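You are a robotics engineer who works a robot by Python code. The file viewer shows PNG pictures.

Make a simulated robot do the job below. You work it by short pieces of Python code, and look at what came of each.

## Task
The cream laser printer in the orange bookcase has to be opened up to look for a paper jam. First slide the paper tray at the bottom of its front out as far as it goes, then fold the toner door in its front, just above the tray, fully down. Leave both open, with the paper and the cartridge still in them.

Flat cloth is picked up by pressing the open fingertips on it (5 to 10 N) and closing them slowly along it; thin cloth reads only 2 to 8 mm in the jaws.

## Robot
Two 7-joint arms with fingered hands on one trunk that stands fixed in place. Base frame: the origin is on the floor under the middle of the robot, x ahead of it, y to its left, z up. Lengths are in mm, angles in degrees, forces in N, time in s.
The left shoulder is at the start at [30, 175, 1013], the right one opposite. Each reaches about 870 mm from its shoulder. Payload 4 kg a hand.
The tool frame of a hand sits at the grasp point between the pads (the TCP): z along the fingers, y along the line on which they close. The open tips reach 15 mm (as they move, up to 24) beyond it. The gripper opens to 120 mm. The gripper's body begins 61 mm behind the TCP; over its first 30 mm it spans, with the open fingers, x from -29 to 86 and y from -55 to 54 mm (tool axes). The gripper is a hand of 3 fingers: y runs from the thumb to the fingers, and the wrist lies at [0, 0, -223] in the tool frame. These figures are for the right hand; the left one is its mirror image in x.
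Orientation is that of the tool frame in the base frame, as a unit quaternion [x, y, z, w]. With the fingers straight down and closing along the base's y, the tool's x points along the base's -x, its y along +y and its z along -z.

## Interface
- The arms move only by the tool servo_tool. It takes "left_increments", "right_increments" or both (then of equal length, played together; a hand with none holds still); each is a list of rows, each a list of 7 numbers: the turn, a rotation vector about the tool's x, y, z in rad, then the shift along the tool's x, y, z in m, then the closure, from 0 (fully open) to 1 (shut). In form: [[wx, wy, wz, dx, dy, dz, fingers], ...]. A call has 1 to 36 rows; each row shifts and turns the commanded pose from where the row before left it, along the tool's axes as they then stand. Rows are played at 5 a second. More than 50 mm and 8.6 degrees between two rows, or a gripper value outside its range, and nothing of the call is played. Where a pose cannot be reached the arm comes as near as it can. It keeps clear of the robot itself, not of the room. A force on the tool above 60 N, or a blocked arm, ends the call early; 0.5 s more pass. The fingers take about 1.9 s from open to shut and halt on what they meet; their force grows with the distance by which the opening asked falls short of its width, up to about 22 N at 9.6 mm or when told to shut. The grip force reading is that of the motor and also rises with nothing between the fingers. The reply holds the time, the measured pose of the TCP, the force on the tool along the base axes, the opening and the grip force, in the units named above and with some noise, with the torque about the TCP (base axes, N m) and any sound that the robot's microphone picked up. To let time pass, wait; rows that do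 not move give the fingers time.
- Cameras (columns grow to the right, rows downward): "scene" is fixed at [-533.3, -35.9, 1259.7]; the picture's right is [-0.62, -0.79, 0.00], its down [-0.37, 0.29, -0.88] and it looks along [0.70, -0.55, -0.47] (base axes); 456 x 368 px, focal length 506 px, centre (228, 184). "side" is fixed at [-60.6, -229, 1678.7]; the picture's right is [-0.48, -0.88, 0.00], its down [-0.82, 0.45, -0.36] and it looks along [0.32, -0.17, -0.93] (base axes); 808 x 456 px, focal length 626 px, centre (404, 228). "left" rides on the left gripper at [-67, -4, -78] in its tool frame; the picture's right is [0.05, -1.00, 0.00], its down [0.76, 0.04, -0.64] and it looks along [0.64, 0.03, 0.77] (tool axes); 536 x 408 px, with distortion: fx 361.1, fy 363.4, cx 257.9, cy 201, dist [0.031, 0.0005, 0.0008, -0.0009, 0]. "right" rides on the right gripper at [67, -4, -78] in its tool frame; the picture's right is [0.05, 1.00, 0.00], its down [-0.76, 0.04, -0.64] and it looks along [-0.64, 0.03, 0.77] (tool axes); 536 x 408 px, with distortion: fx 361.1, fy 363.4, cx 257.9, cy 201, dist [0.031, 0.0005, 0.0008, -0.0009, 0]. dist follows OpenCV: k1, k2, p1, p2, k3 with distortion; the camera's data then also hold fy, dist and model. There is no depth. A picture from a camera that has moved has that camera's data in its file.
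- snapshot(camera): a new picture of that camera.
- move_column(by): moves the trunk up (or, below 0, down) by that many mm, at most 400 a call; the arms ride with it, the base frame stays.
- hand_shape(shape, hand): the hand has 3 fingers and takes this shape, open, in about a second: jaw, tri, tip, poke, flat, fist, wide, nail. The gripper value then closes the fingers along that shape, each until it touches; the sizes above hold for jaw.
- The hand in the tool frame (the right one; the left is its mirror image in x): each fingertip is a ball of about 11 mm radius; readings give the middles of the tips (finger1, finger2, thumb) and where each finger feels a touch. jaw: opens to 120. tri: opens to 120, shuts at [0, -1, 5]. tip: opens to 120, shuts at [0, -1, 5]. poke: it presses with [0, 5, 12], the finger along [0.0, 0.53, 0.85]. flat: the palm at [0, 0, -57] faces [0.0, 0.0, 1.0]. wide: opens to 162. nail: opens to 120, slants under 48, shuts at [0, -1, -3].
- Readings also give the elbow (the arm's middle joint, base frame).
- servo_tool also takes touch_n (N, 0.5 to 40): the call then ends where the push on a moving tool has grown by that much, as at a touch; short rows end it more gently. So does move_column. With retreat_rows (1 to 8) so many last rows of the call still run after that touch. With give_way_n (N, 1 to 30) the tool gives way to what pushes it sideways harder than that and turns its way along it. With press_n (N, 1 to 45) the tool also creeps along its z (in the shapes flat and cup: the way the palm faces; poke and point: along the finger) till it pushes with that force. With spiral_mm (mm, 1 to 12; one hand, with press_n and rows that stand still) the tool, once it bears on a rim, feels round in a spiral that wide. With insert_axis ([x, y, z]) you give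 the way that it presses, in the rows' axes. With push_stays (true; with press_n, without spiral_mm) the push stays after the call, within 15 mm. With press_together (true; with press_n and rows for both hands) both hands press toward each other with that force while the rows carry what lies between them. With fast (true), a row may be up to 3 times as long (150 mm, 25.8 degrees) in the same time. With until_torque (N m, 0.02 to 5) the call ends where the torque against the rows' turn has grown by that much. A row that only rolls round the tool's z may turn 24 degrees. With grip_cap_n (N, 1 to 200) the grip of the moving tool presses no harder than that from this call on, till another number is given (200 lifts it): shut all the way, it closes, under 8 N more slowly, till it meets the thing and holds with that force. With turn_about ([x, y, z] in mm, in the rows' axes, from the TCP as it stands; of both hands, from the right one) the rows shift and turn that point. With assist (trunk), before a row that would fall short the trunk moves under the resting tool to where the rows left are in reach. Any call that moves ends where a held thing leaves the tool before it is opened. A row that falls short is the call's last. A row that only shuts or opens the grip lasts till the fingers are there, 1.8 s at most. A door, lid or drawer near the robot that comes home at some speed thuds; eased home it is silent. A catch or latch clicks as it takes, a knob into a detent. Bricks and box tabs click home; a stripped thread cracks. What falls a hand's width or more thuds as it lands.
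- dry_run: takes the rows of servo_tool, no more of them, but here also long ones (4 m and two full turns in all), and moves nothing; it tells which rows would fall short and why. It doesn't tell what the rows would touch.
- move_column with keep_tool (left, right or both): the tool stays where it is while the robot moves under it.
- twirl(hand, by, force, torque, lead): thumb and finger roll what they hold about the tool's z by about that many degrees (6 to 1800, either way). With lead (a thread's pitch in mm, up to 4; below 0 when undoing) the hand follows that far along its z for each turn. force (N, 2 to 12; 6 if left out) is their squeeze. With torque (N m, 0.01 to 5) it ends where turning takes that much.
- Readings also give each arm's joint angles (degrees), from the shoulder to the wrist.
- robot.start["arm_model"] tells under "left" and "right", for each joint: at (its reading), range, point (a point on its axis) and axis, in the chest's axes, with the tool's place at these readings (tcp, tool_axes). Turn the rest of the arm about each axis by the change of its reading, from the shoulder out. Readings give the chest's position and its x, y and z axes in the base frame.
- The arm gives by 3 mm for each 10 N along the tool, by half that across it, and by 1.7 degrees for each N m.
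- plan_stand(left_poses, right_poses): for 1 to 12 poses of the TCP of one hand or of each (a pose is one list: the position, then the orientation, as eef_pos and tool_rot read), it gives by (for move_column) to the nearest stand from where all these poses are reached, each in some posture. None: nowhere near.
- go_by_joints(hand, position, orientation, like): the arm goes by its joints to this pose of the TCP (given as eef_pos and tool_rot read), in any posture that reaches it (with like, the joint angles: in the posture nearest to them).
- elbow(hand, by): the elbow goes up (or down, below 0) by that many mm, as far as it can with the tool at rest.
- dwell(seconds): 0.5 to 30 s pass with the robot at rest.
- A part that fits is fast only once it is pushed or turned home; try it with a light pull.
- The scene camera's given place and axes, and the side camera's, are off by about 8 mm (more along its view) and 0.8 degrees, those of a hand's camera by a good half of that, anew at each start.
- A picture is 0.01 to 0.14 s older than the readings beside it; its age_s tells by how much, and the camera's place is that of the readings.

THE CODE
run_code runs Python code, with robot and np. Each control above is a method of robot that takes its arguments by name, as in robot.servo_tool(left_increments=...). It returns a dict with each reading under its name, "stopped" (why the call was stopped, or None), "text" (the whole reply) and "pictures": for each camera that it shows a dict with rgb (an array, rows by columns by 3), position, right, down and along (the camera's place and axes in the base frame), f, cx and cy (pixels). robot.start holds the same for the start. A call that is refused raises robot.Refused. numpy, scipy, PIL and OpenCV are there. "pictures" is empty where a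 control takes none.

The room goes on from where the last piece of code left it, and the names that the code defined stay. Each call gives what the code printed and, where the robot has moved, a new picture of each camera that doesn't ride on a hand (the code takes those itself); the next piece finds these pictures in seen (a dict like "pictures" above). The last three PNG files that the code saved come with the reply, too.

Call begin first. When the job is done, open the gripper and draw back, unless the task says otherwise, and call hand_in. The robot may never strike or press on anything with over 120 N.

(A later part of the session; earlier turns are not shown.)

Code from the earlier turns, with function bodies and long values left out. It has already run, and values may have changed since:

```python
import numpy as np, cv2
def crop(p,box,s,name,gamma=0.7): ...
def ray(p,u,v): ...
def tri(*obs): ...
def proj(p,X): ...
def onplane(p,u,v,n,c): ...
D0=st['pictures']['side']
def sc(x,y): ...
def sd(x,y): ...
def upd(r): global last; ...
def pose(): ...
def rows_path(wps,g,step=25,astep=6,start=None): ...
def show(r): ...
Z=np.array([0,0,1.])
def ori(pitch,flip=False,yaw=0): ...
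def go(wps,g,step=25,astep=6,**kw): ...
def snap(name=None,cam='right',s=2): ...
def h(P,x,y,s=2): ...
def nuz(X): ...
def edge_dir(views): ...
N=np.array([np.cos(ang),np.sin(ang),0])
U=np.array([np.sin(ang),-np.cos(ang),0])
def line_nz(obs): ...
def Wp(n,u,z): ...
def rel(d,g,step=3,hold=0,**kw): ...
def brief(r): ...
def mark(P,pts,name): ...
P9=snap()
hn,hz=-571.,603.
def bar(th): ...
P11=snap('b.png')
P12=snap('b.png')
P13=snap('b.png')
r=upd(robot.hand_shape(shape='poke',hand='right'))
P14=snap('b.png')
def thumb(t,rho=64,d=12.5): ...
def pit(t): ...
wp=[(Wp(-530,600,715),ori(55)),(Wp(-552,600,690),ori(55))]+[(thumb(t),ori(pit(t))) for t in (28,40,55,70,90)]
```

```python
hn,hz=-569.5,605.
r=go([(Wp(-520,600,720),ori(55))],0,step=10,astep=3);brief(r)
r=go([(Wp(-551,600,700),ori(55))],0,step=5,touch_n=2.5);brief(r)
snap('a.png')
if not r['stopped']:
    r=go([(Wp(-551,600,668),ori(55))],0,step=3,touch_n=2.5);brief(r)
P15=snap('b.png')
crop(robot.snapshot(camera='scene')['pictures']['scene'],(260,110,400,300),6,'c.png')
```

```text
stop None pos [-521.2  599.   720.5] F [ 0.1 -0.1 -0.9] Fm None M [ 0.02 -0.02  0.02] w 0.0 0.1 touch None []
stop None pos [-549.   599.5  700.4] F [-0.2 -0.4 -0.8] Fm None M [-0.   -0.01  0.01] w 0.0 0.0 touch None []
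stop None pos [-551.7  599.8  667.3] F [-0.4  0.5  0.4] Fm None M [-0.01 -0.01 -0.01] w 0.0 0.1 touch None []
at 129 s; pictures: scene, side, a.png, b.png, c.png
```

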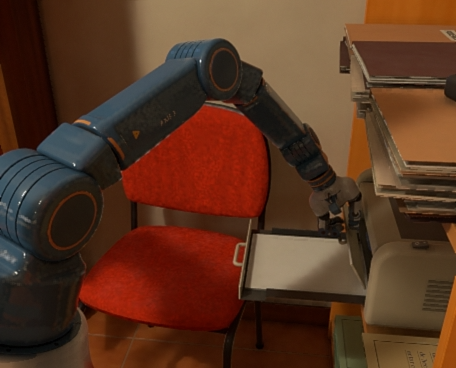

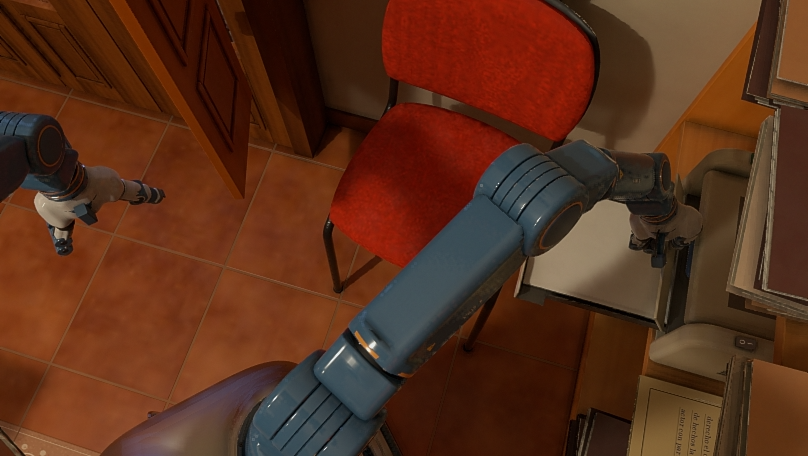

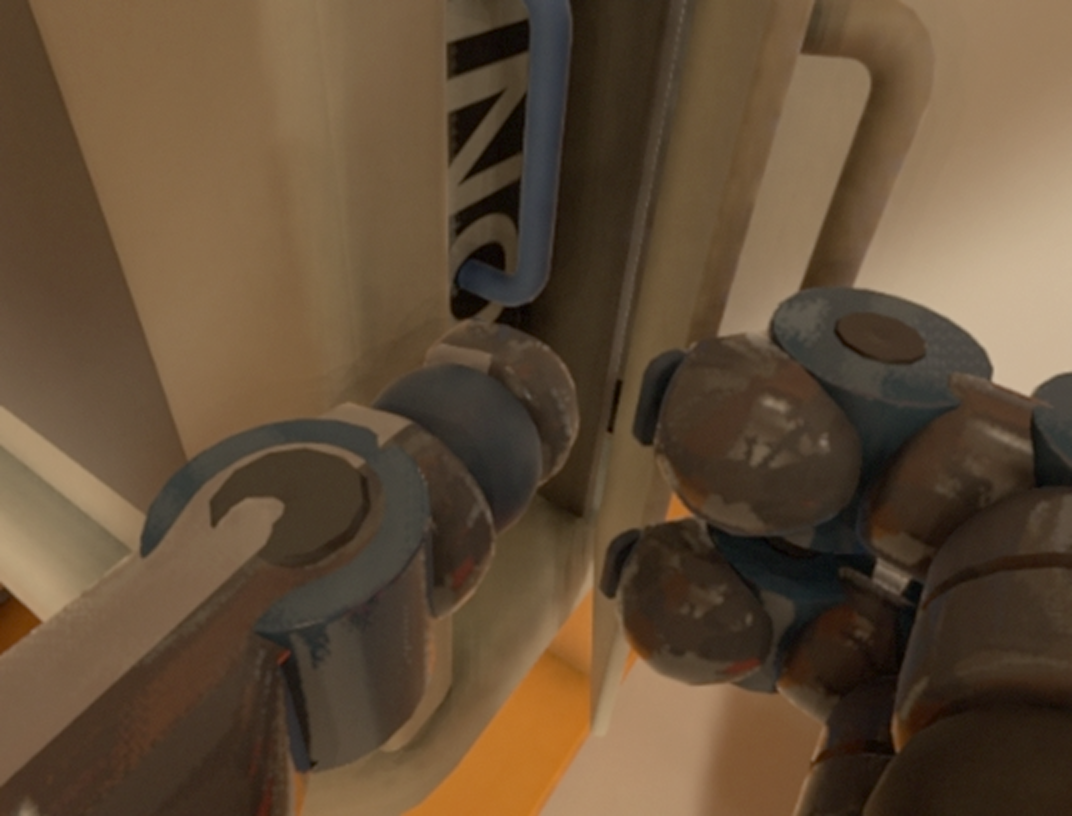

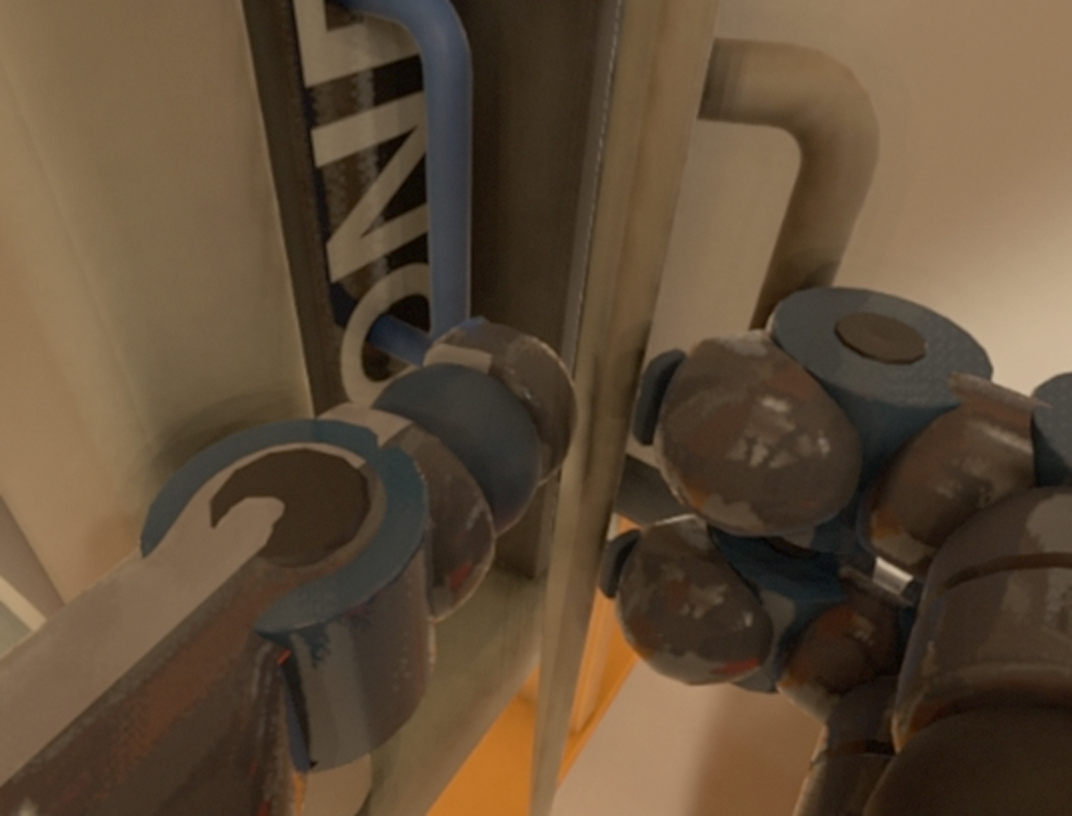

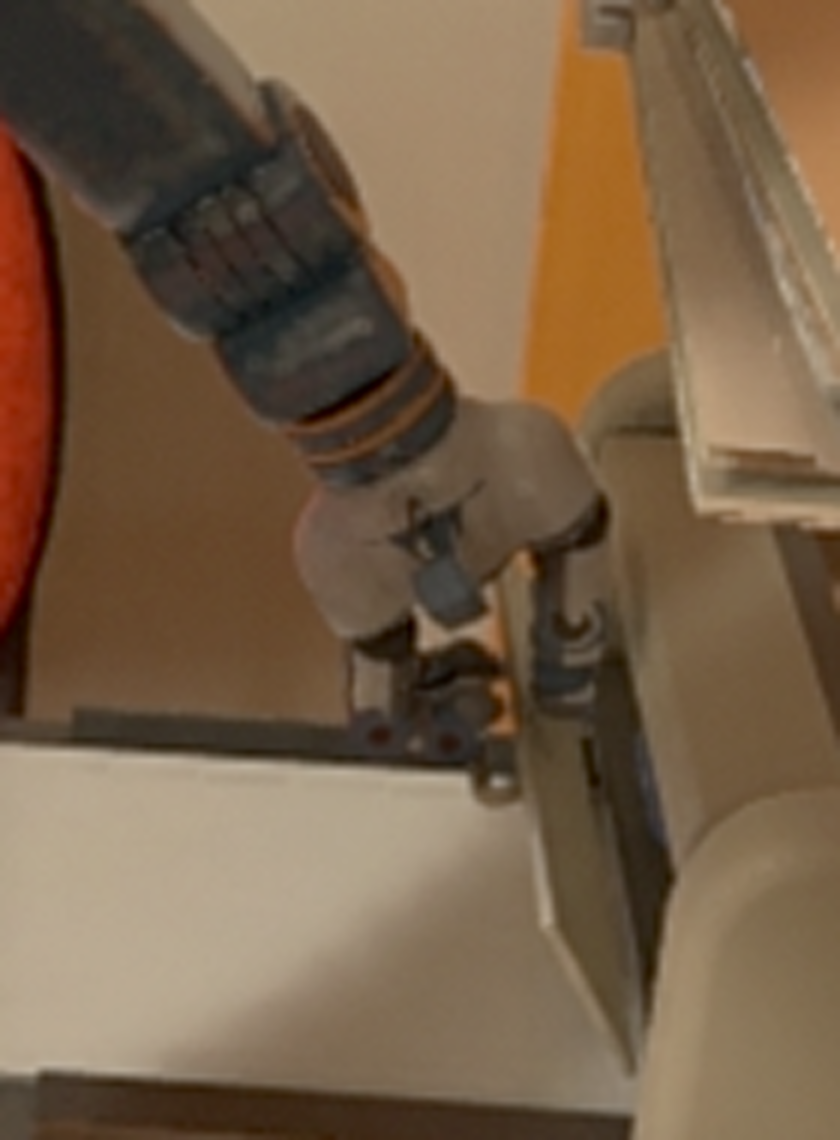

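```python
for t in (34,42,50,58,66):
    r=go([(thumb(t-4),ori(pit(t-4))),(thumb(t),ori(pit(t)))],0,step=2,touch_n=5);print(t,end=' ');brief(r)
    if r['stopped']:break
P16=snap('b.png')
crop(robot.snapshot(camera='scene')['pictures']['scene'],(260,140,400,320),6,'c.png')
```

```text
34 stop None pos [-544.3  599.3  665. ] F [-0.6  0.8 -0.4] Fm None M [ 0.03 -0.   -0.02] w 0.0 0.1 touch [None, None, [-0.3, 10.7, 2.3]] []
42 stop None pos [-535.8  600.7  660.7] F [-0.1 -0.5 -0.6] Fm None M [-0.02 -0.04  0.01] w 0.0 0.1 touch None []
50 stop None pos [-529.3  600.1  656.3] F [-1.   0.3  0.4] Fm None M [-0.02 -0.01 -0.01] w 0.0 0.1 touch [None, None, [-0.1, 9.8, 6.0]] []
58 stop None pos [-522.1  598.7  649.5] F [-0.8 -0.1  0.9] Fm None M [-0.01 -0.03  0.01] w 0.0 0.1 touch [None, None, [0.1, 9.1, 7.8]] []
66 stop None pos [-515.6  601.8  642.7] F [ 0.1 -0.   0.8] Fm None M [-0.05 -0.01  0.02] w 0.0 0.0 touch None []
at 136 s; pictures: scene, side, b.png, c.png
```

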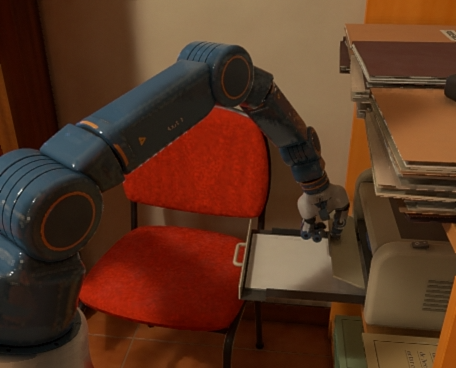

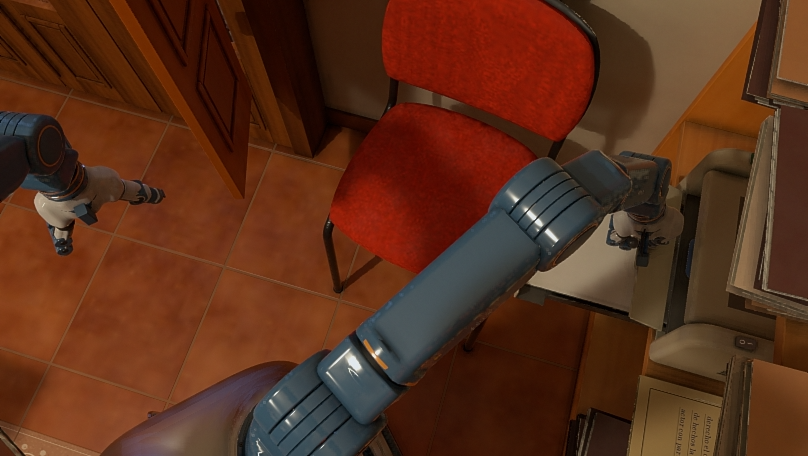

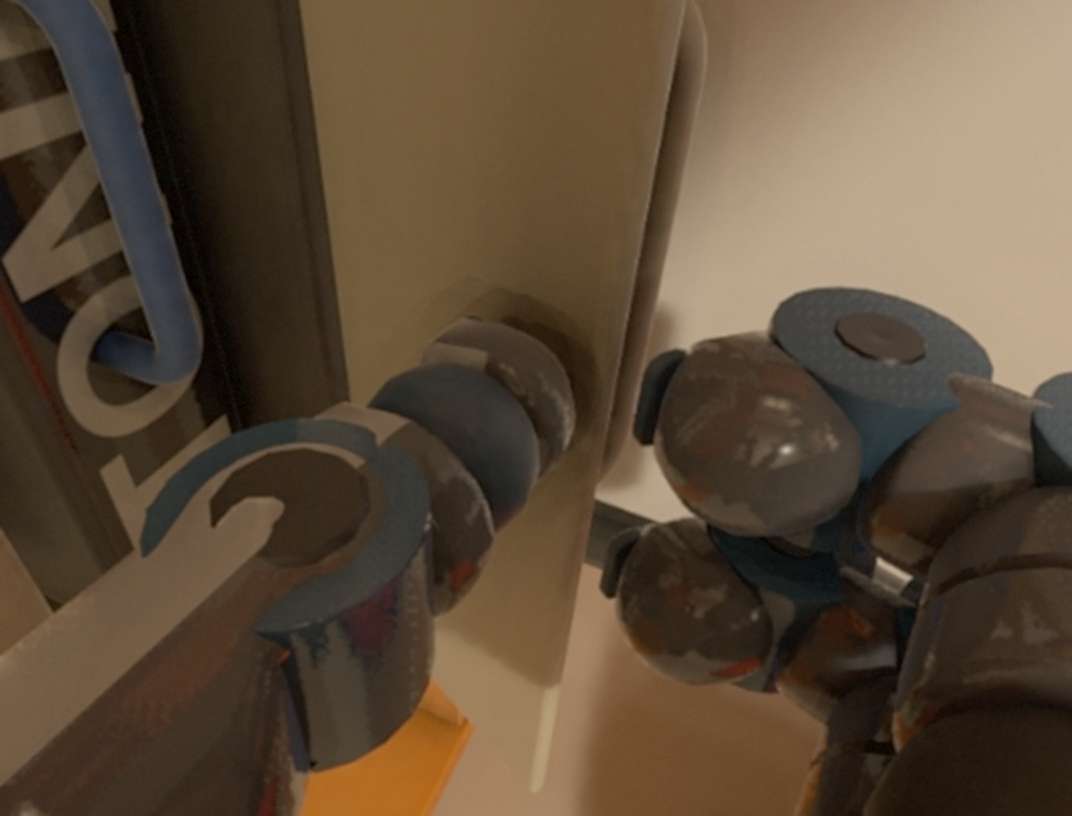

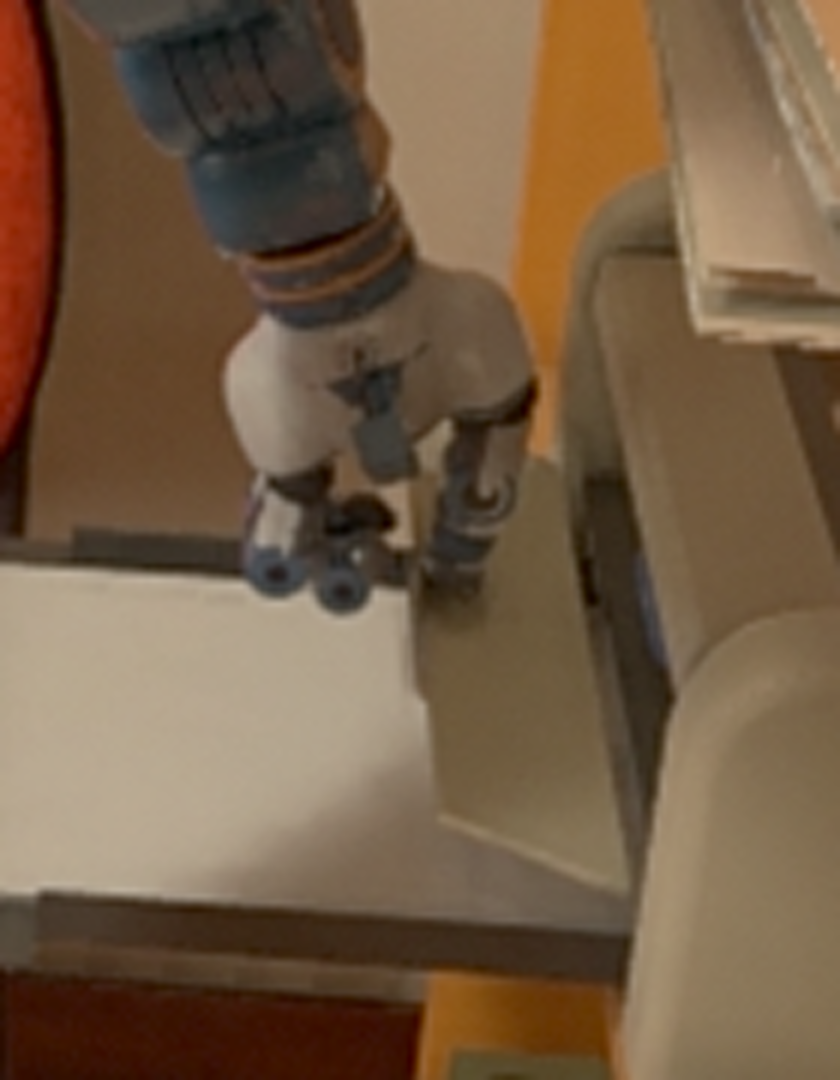

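```python
for t in (72,78,82,86,89,92,95):
    r=go([(thumb(t,rho=62),ori(pit(t)))],0,step=1.3,touch_n=3);print(t,end=' ');brief(r)
    if r['stopped'] or r['right_force'][2]>3.5:break
r=rel(N*0,0,hold=3);brief(r)
P17=snap('b.png')
crop(robot.snapshot(camera='scene')['pictures']['scene'],(260,140,400,320),6,'c.png')
```

```text
72 stop stopped in row 6 (right hand): the force on the tool changed by as much as was asked; the commanded pose now lies on the row's line, as far along as the tool got pos [-515.1  600.8  638.3] F [-1.6 -0.6  1.4] Fm None M [0.   0.   0.04] w 0.0 0.0 touch [None, None, [0.3, 6.7, 8.8]] []
stop None pos [-515.1  600.8  638.3] F [-0.4 -1.1  1.9] Fm [-0.8 -0.1  1.6] M [-0.01 -0.01  0.  ] w 0.0 0.2 touch [None, None, [-0.6, 6.0, 9.3]] []
at 139 s; pictures: scene, side, b.png, c.png
```

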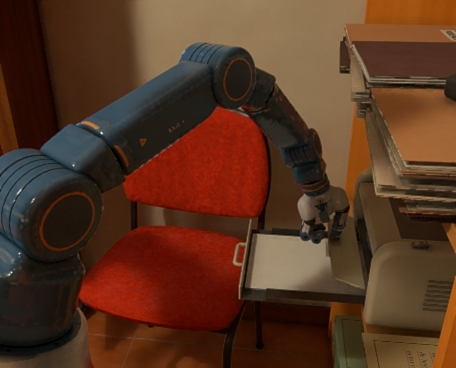

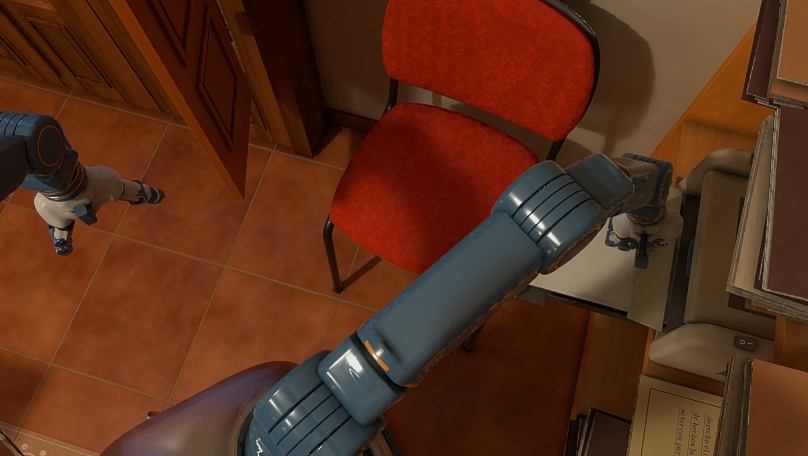

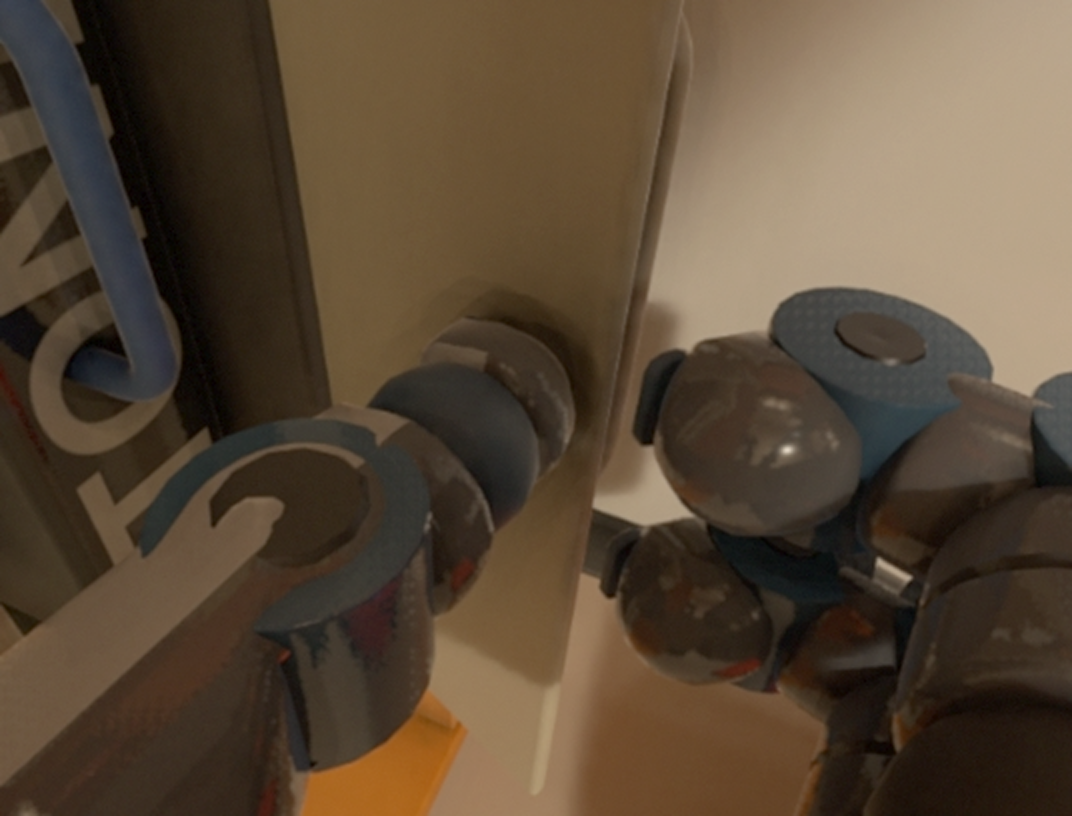

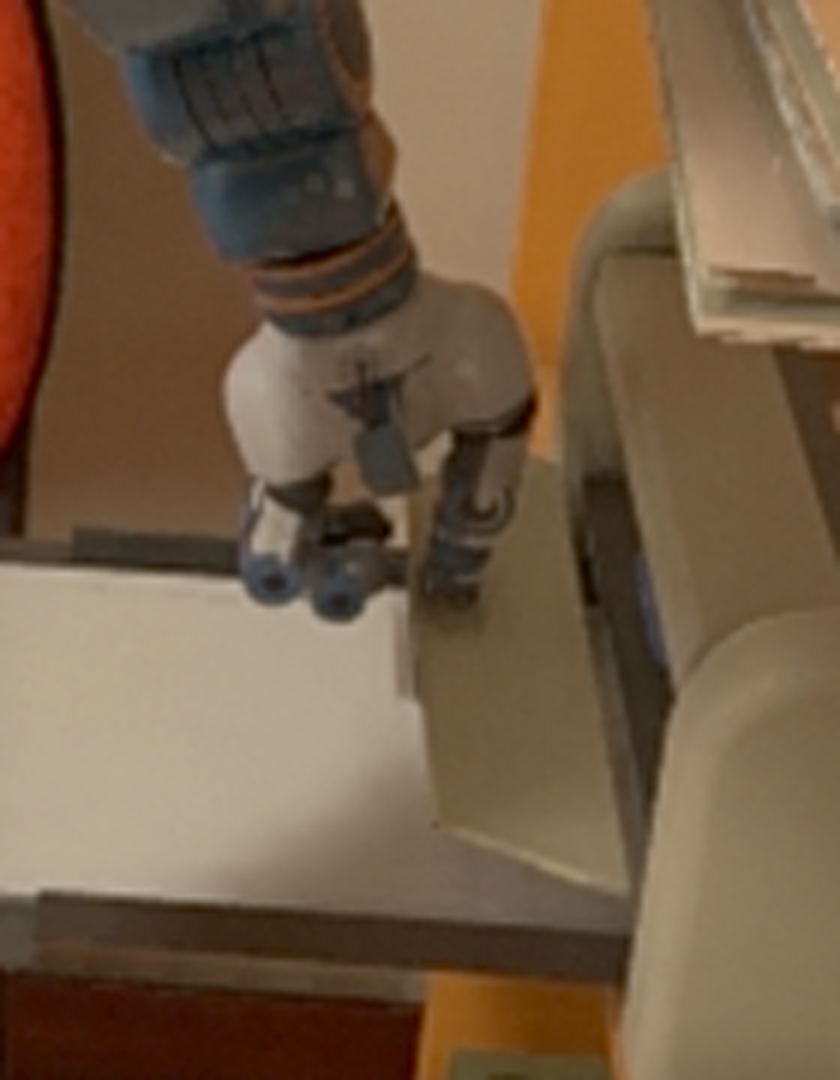

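```python
dv=N*np.cos(np.radians(70))-Z*np.sin(np.radians(70))
for i in range(6):
    r=rel(dv*1.0,0,step=1.1,hold=4);brief(r)
    if r['stopped'] or np.linalg.norm(r['right_mean force'])>6.5:break
P18=snap('b.png')
crop(robot.snapshot(camera='scene')['pictures']['scene'],(260,140,400,320),6,'c.png')
```

```text
stop None pos [-515.1  600.8  638.1] F [-0.2 -0.4  2.1] Fm [-0.9 -0.1  2.7] M [ 0.    0.   -0.04] w 0.0 0.0 touch [None, None, [0.4, 5.9, 8.9]] []
stop None pos [-515.7  599.8  638. ] F [-1.  -0.1  3.6] Fm [-1.8  0.6  2.7] M [ 0.01 -0.04  0.01] w 0.0 0.0 touch [None, None, [0.2, 4.8, 10.2]] []
stop None pos [-515.6  599.9  638.3] F [-2.5 -0.1  4.9] Fm [-2.4 -0.   4.5] M [-0.01  0.01 -0.02] w 0.0 0.0 touch [None, None, [-0.9, 6.2, 9.4]] []
stop None pos [-515.8  599.9  638.1] F [-2.   1.3  5.8] Fm [-2.5  0.1  6.5] M [-0.04 -0.04  0.  ] w 0.0 0.0 touch [None, None, [0.5, 5.9, 8.9]] []
at 144 s; pictures: scene, side, b.png, c.png
```

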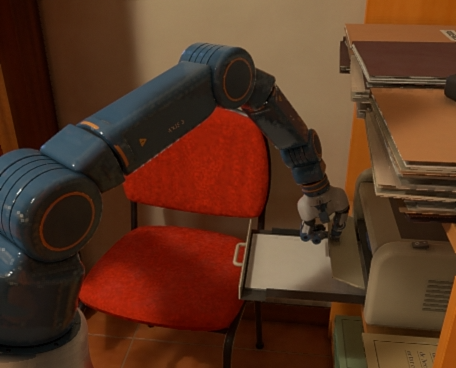

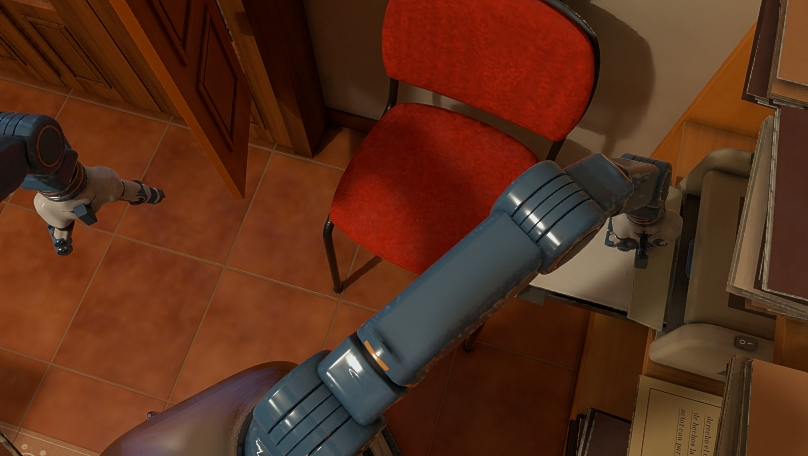

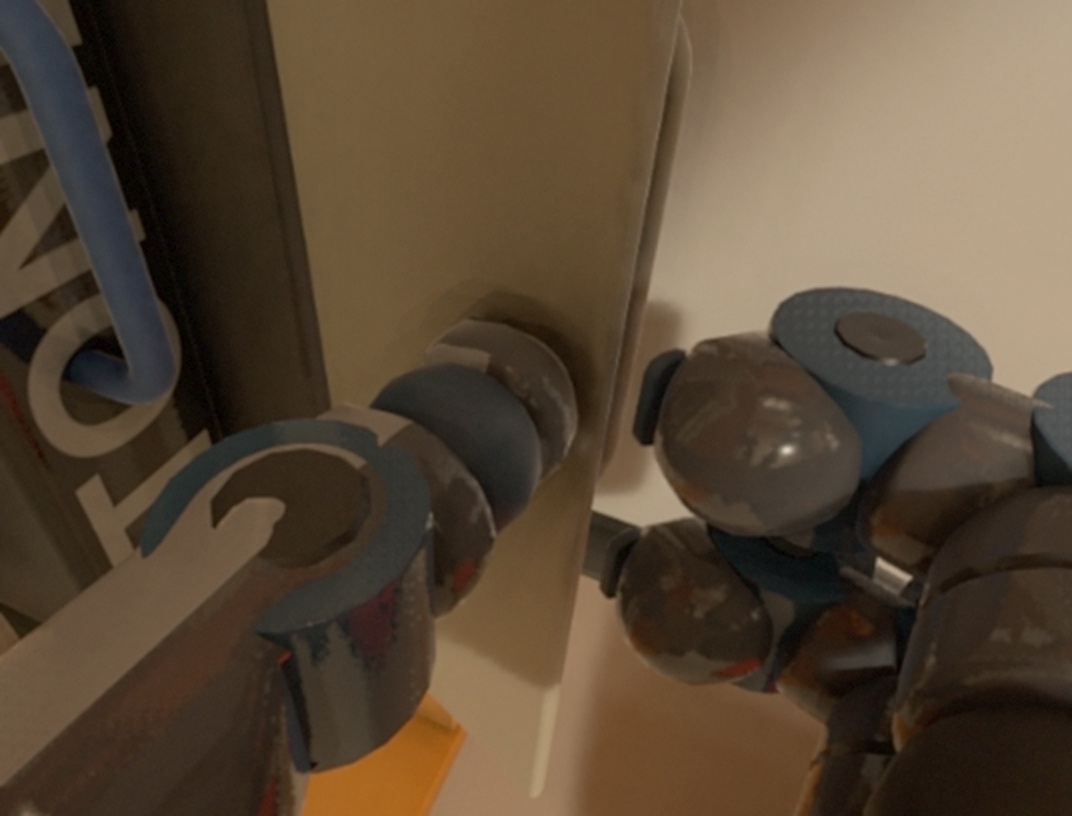

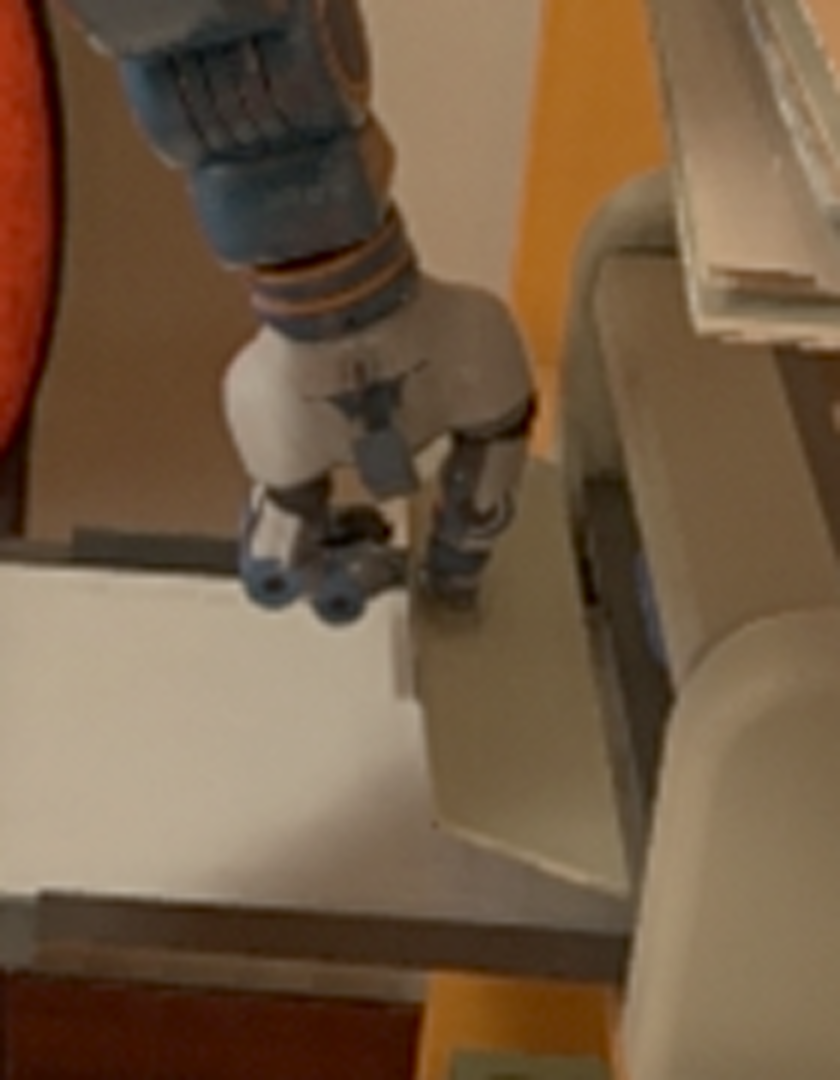

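```python
r=rel(-dv*14,0,step=2);brief(r)
r=go([(Wp(-495,600,690),ori(62))],0,step=8,astep=3);brief(r)
r=go([(Wp(-400,590,720),ori(35)),(Wp(-380,570,680),ori(10,yaw=-10))],0,step=14,astep=4);brief(r)
r=upd(robot.hand_shape(shape='jaw',hand='right'));brief(r)
P19=snap('a.png')
crop(robot.snapshot(camera='scene')['pictures']['scene'],(230,160,400,320),6,'b.png')
crop(robot.snapshot(camera='side')['pictures']['side'],(500,130,770,380),4,'c.png')
```

```text
stop None pos [-518.   599.7  647.3] F [0.3 0.1 0.2] Fm None M [ 0.01  0.01 -0.01] w 0.0 0.1 touch None []
stop None pos [-495.5  600.   690.7] F [ 0.2  0.9 -0.6] Fm None M [ 0.02  0.02 -0.04] w 0.0 0.0 touch None []
stop None pos [-380.5  570.4  679.5] F [-0.2 -0.2  0. ] Fm None M [0.02 0.01 0.  ] w 0.0 0.0 touch None []
stop None pos [-380.3  570.6  679.3] F [ 0.3 -0.   0. ] Fm None M [0.   0.03 0.  ] w 119.3 0.0 touch None []
at 152 s; pictures: scene, side, a.png, b.png, c.png
```

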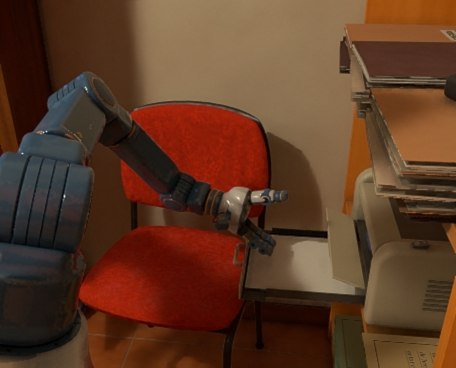

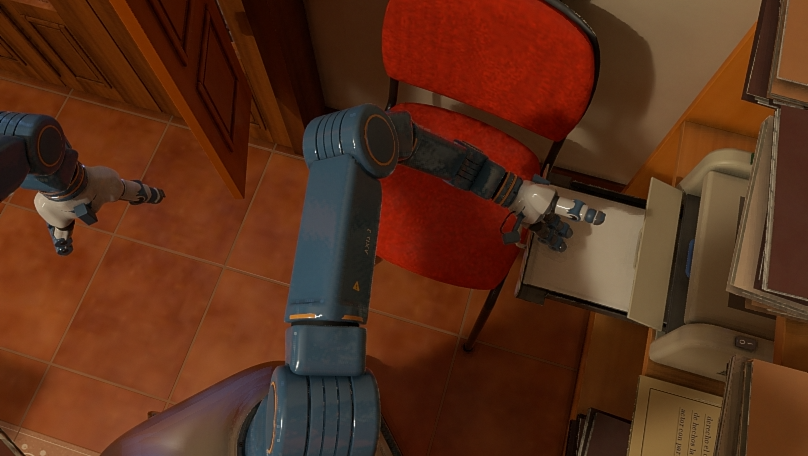

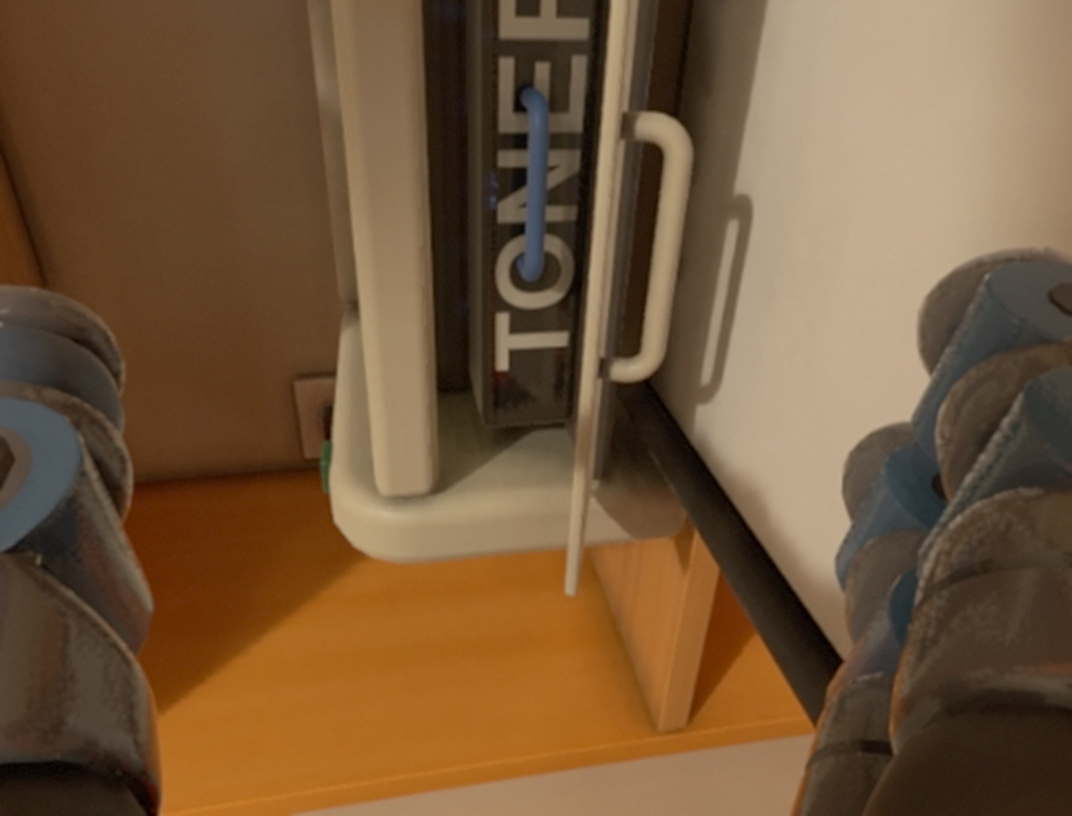

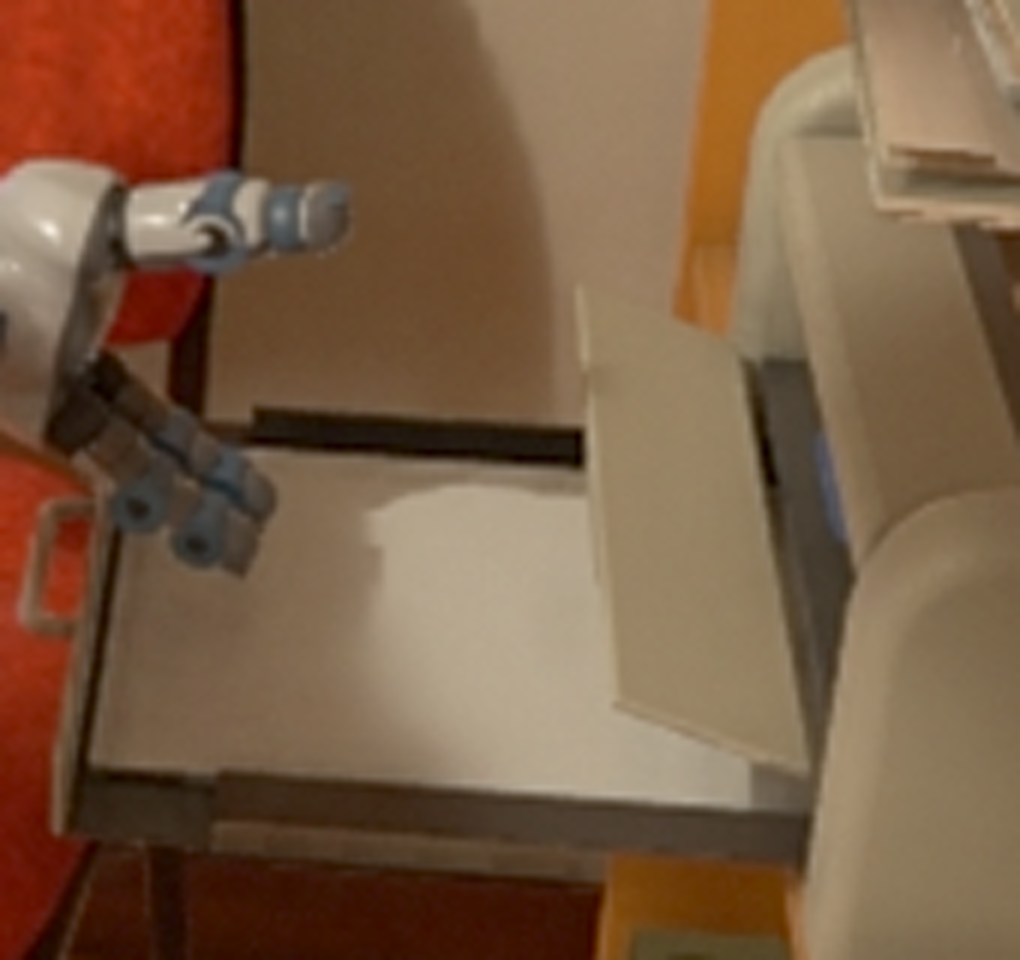

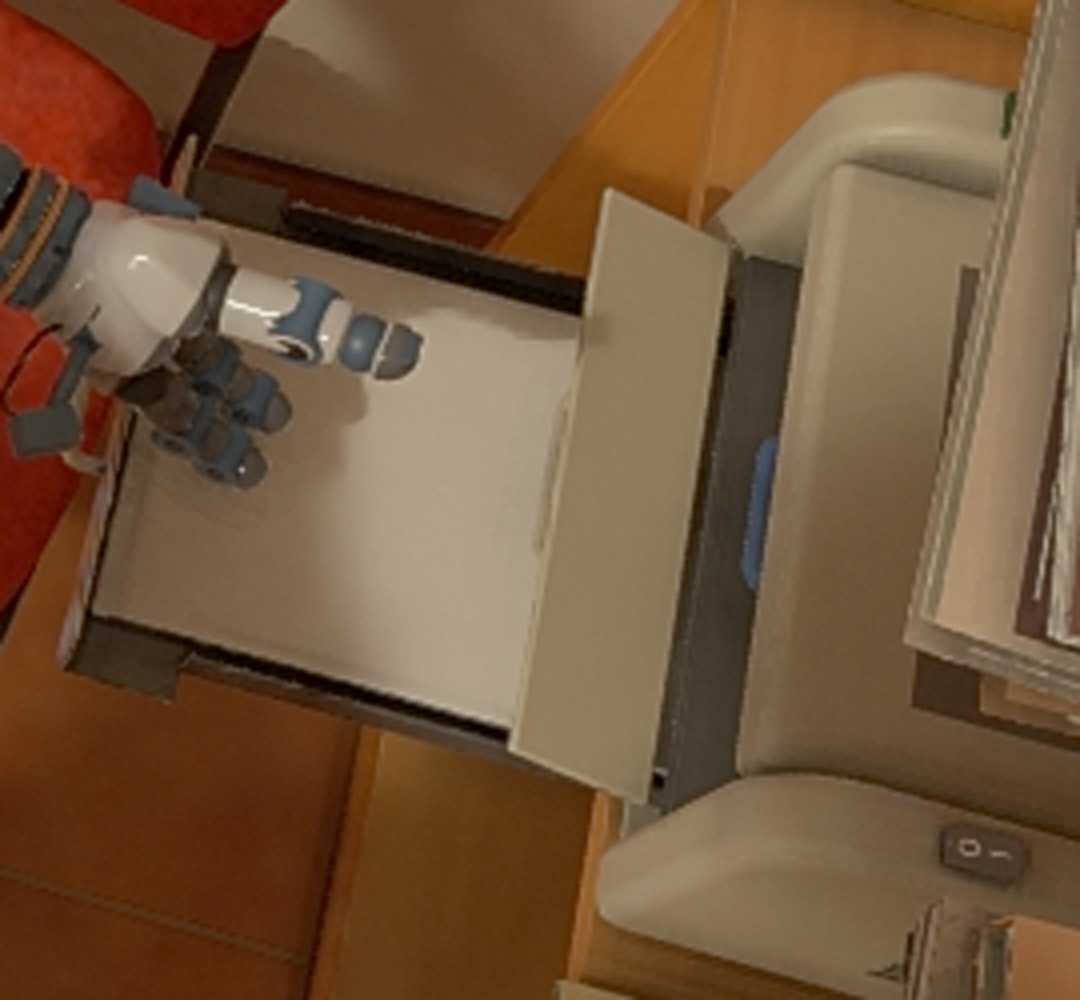

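```python
A=nuz(onplane(*h(P19,571,596),U,731));print('door tip',A,'angle',np.degrees(np.arctan2(A[0]-hn,A[2]-hz)))
r=go([(Wp(-375,570,760),ori(25)),(Wp(-220,560,830),ori(55))],0,step=18,astep=5);brief(r)
r=upd(robot.dwell(seconds=3));show(r)
Sf=robot.snapshot(camera='scene')['pictures']['scene'];Df=robot.snapshot(camera='side')['pictures']['side']
crop(Sf,(220,160,400,320),6,'b.png')
crop(Df,(500,130,770,380),4,'c.png')
bl=cv2.addWeighted(Df['rgb'],.5,D0['rgb'],.5,0);crop(bl,(300,0,808,456),2,'a.png')
```

```text
door tip [-499.4  731.   630. ] angle 70.37206882680417
stop None pos [-218.4  561.3  830.6] F [0.1 0.2 0.2] Fm None M [ 0.01  0.01 -0.01] w 118.2 0.1 touch None []
stop None | t 158.3
   right_eef_pos [242.4, -551.6, 830.3]
   right_tool_rot [0.365, 0.882, -0.277, -0.113]
   right_force [0.0, 0.0, 0.2]
   right_moment [-0.02, -0.03, 0.03]
   right_gripper_width 118.2
   right_grasp_force 0.0
   right_fingertips [[14.5, 69.8, 4.0], [-15.3, 69.9, 5.0], [-0.1, -71.1, 2.6]]
   right_joint angles [0.4, 20.0, -46.8, 111.7, -46.7, 51.7, -55.2]
   right_elbow [167.4, -301.3, 1223.2]
   chest position [-0.1, -0.3, 947.0]
  > right_mean force: [0.16, 0.08, -0.14]
  > trunk travel left (down, up): [-10.0, 530.0]
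at 158 s; pictures: scene, side, b.png, c.png, a.png
```

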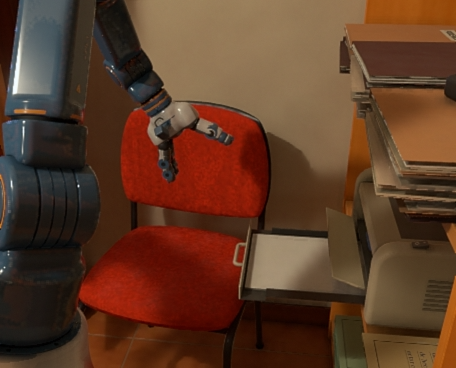

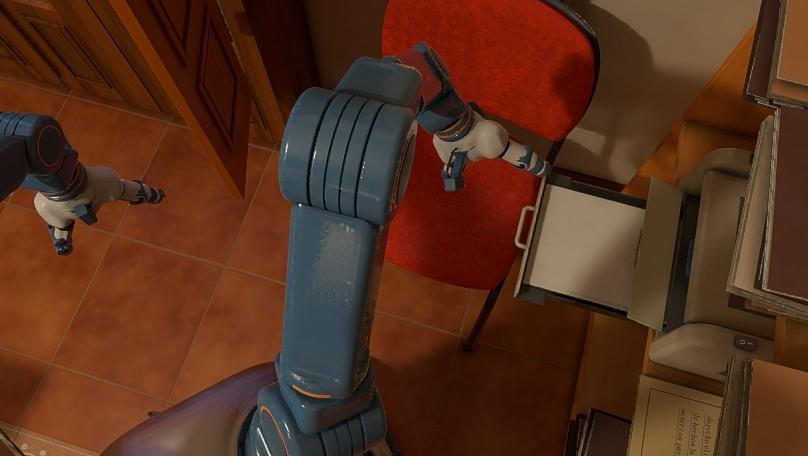

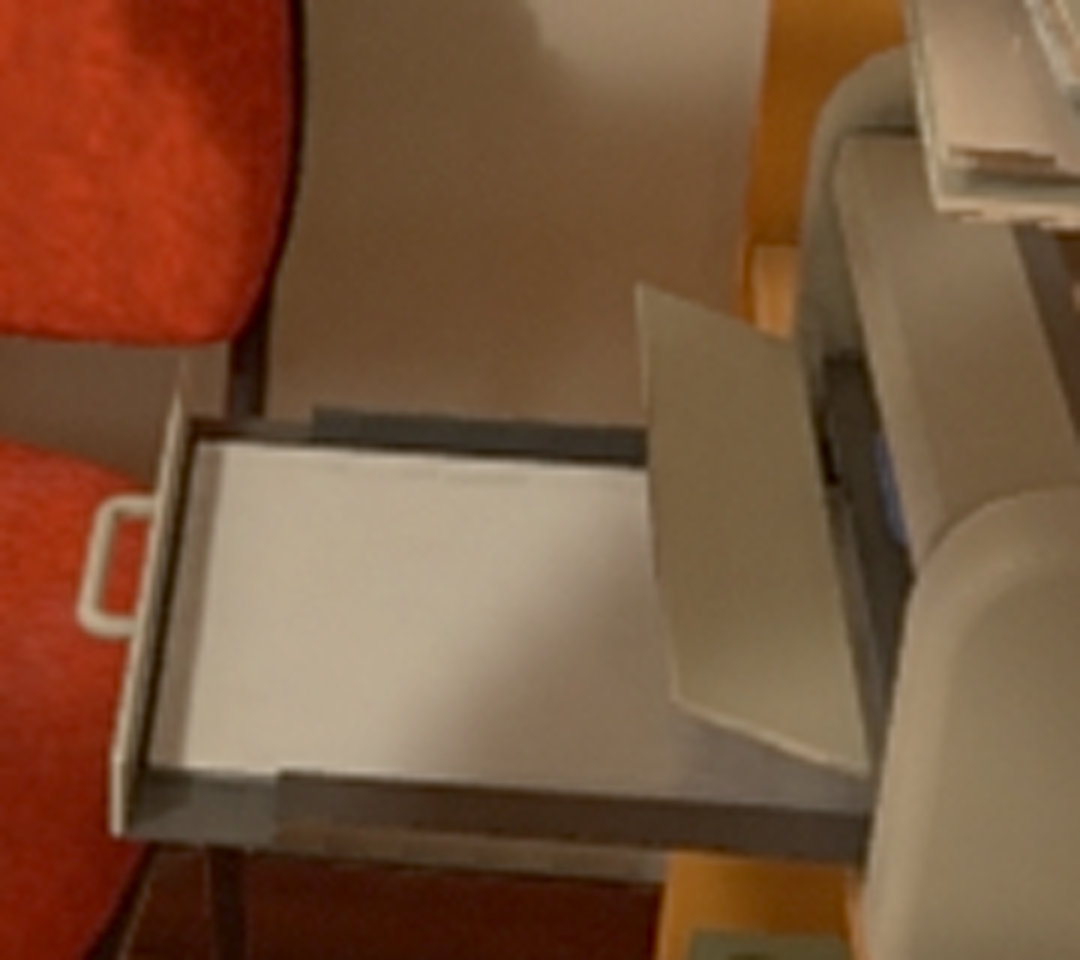

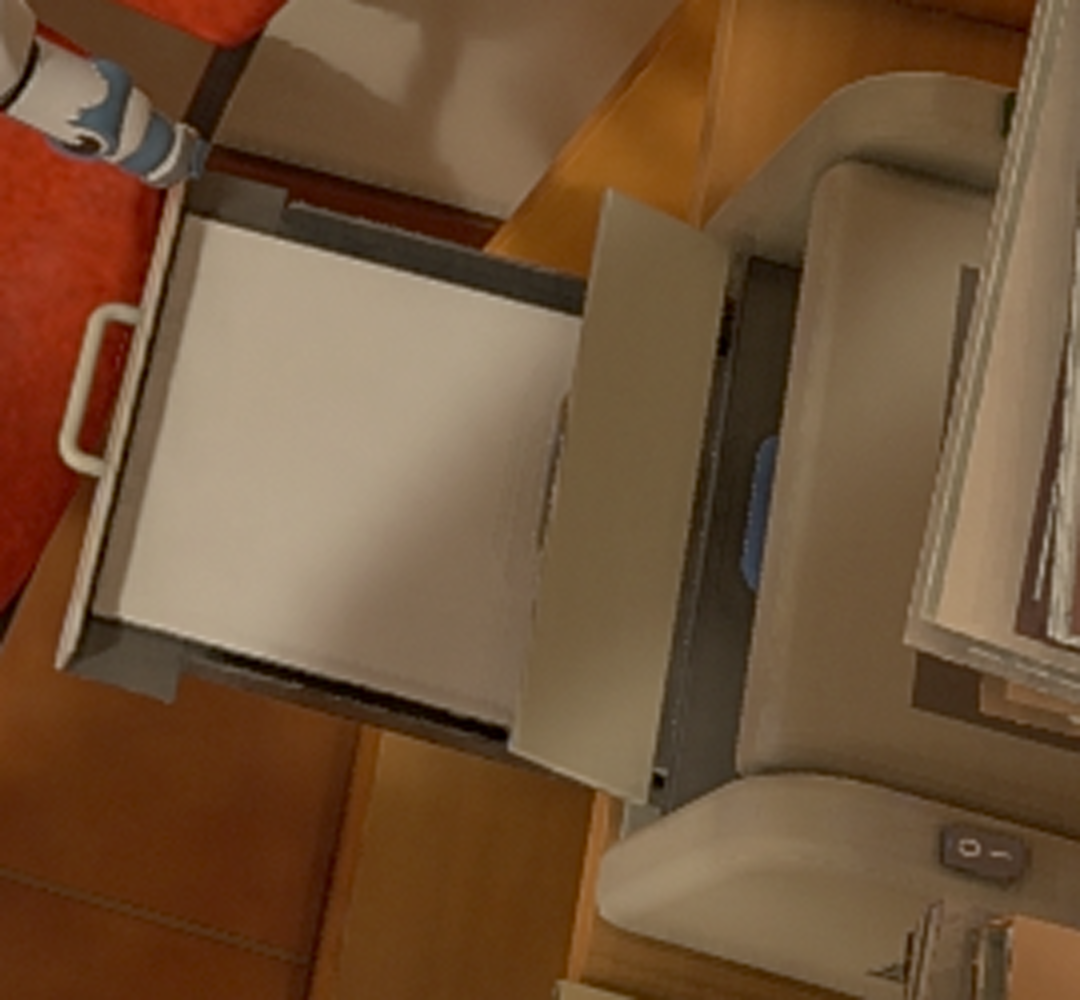

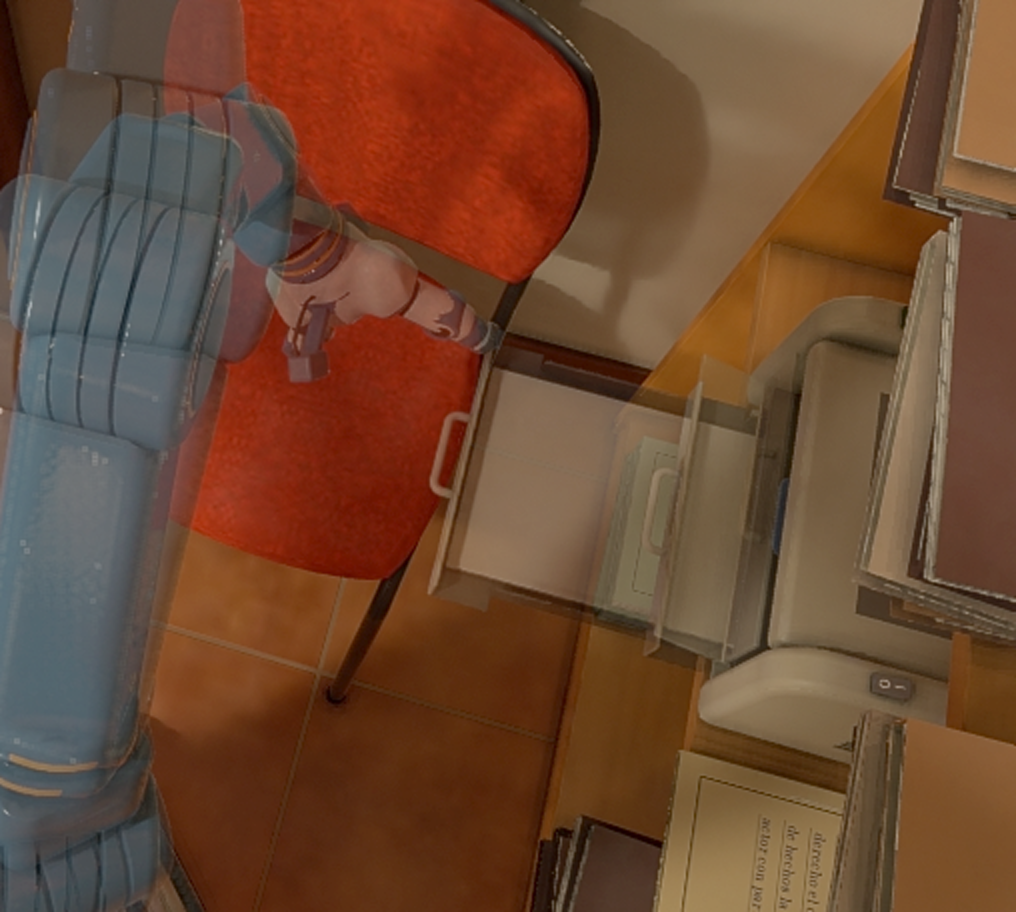

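Request:
hand_in()

```text
Handed in.
```

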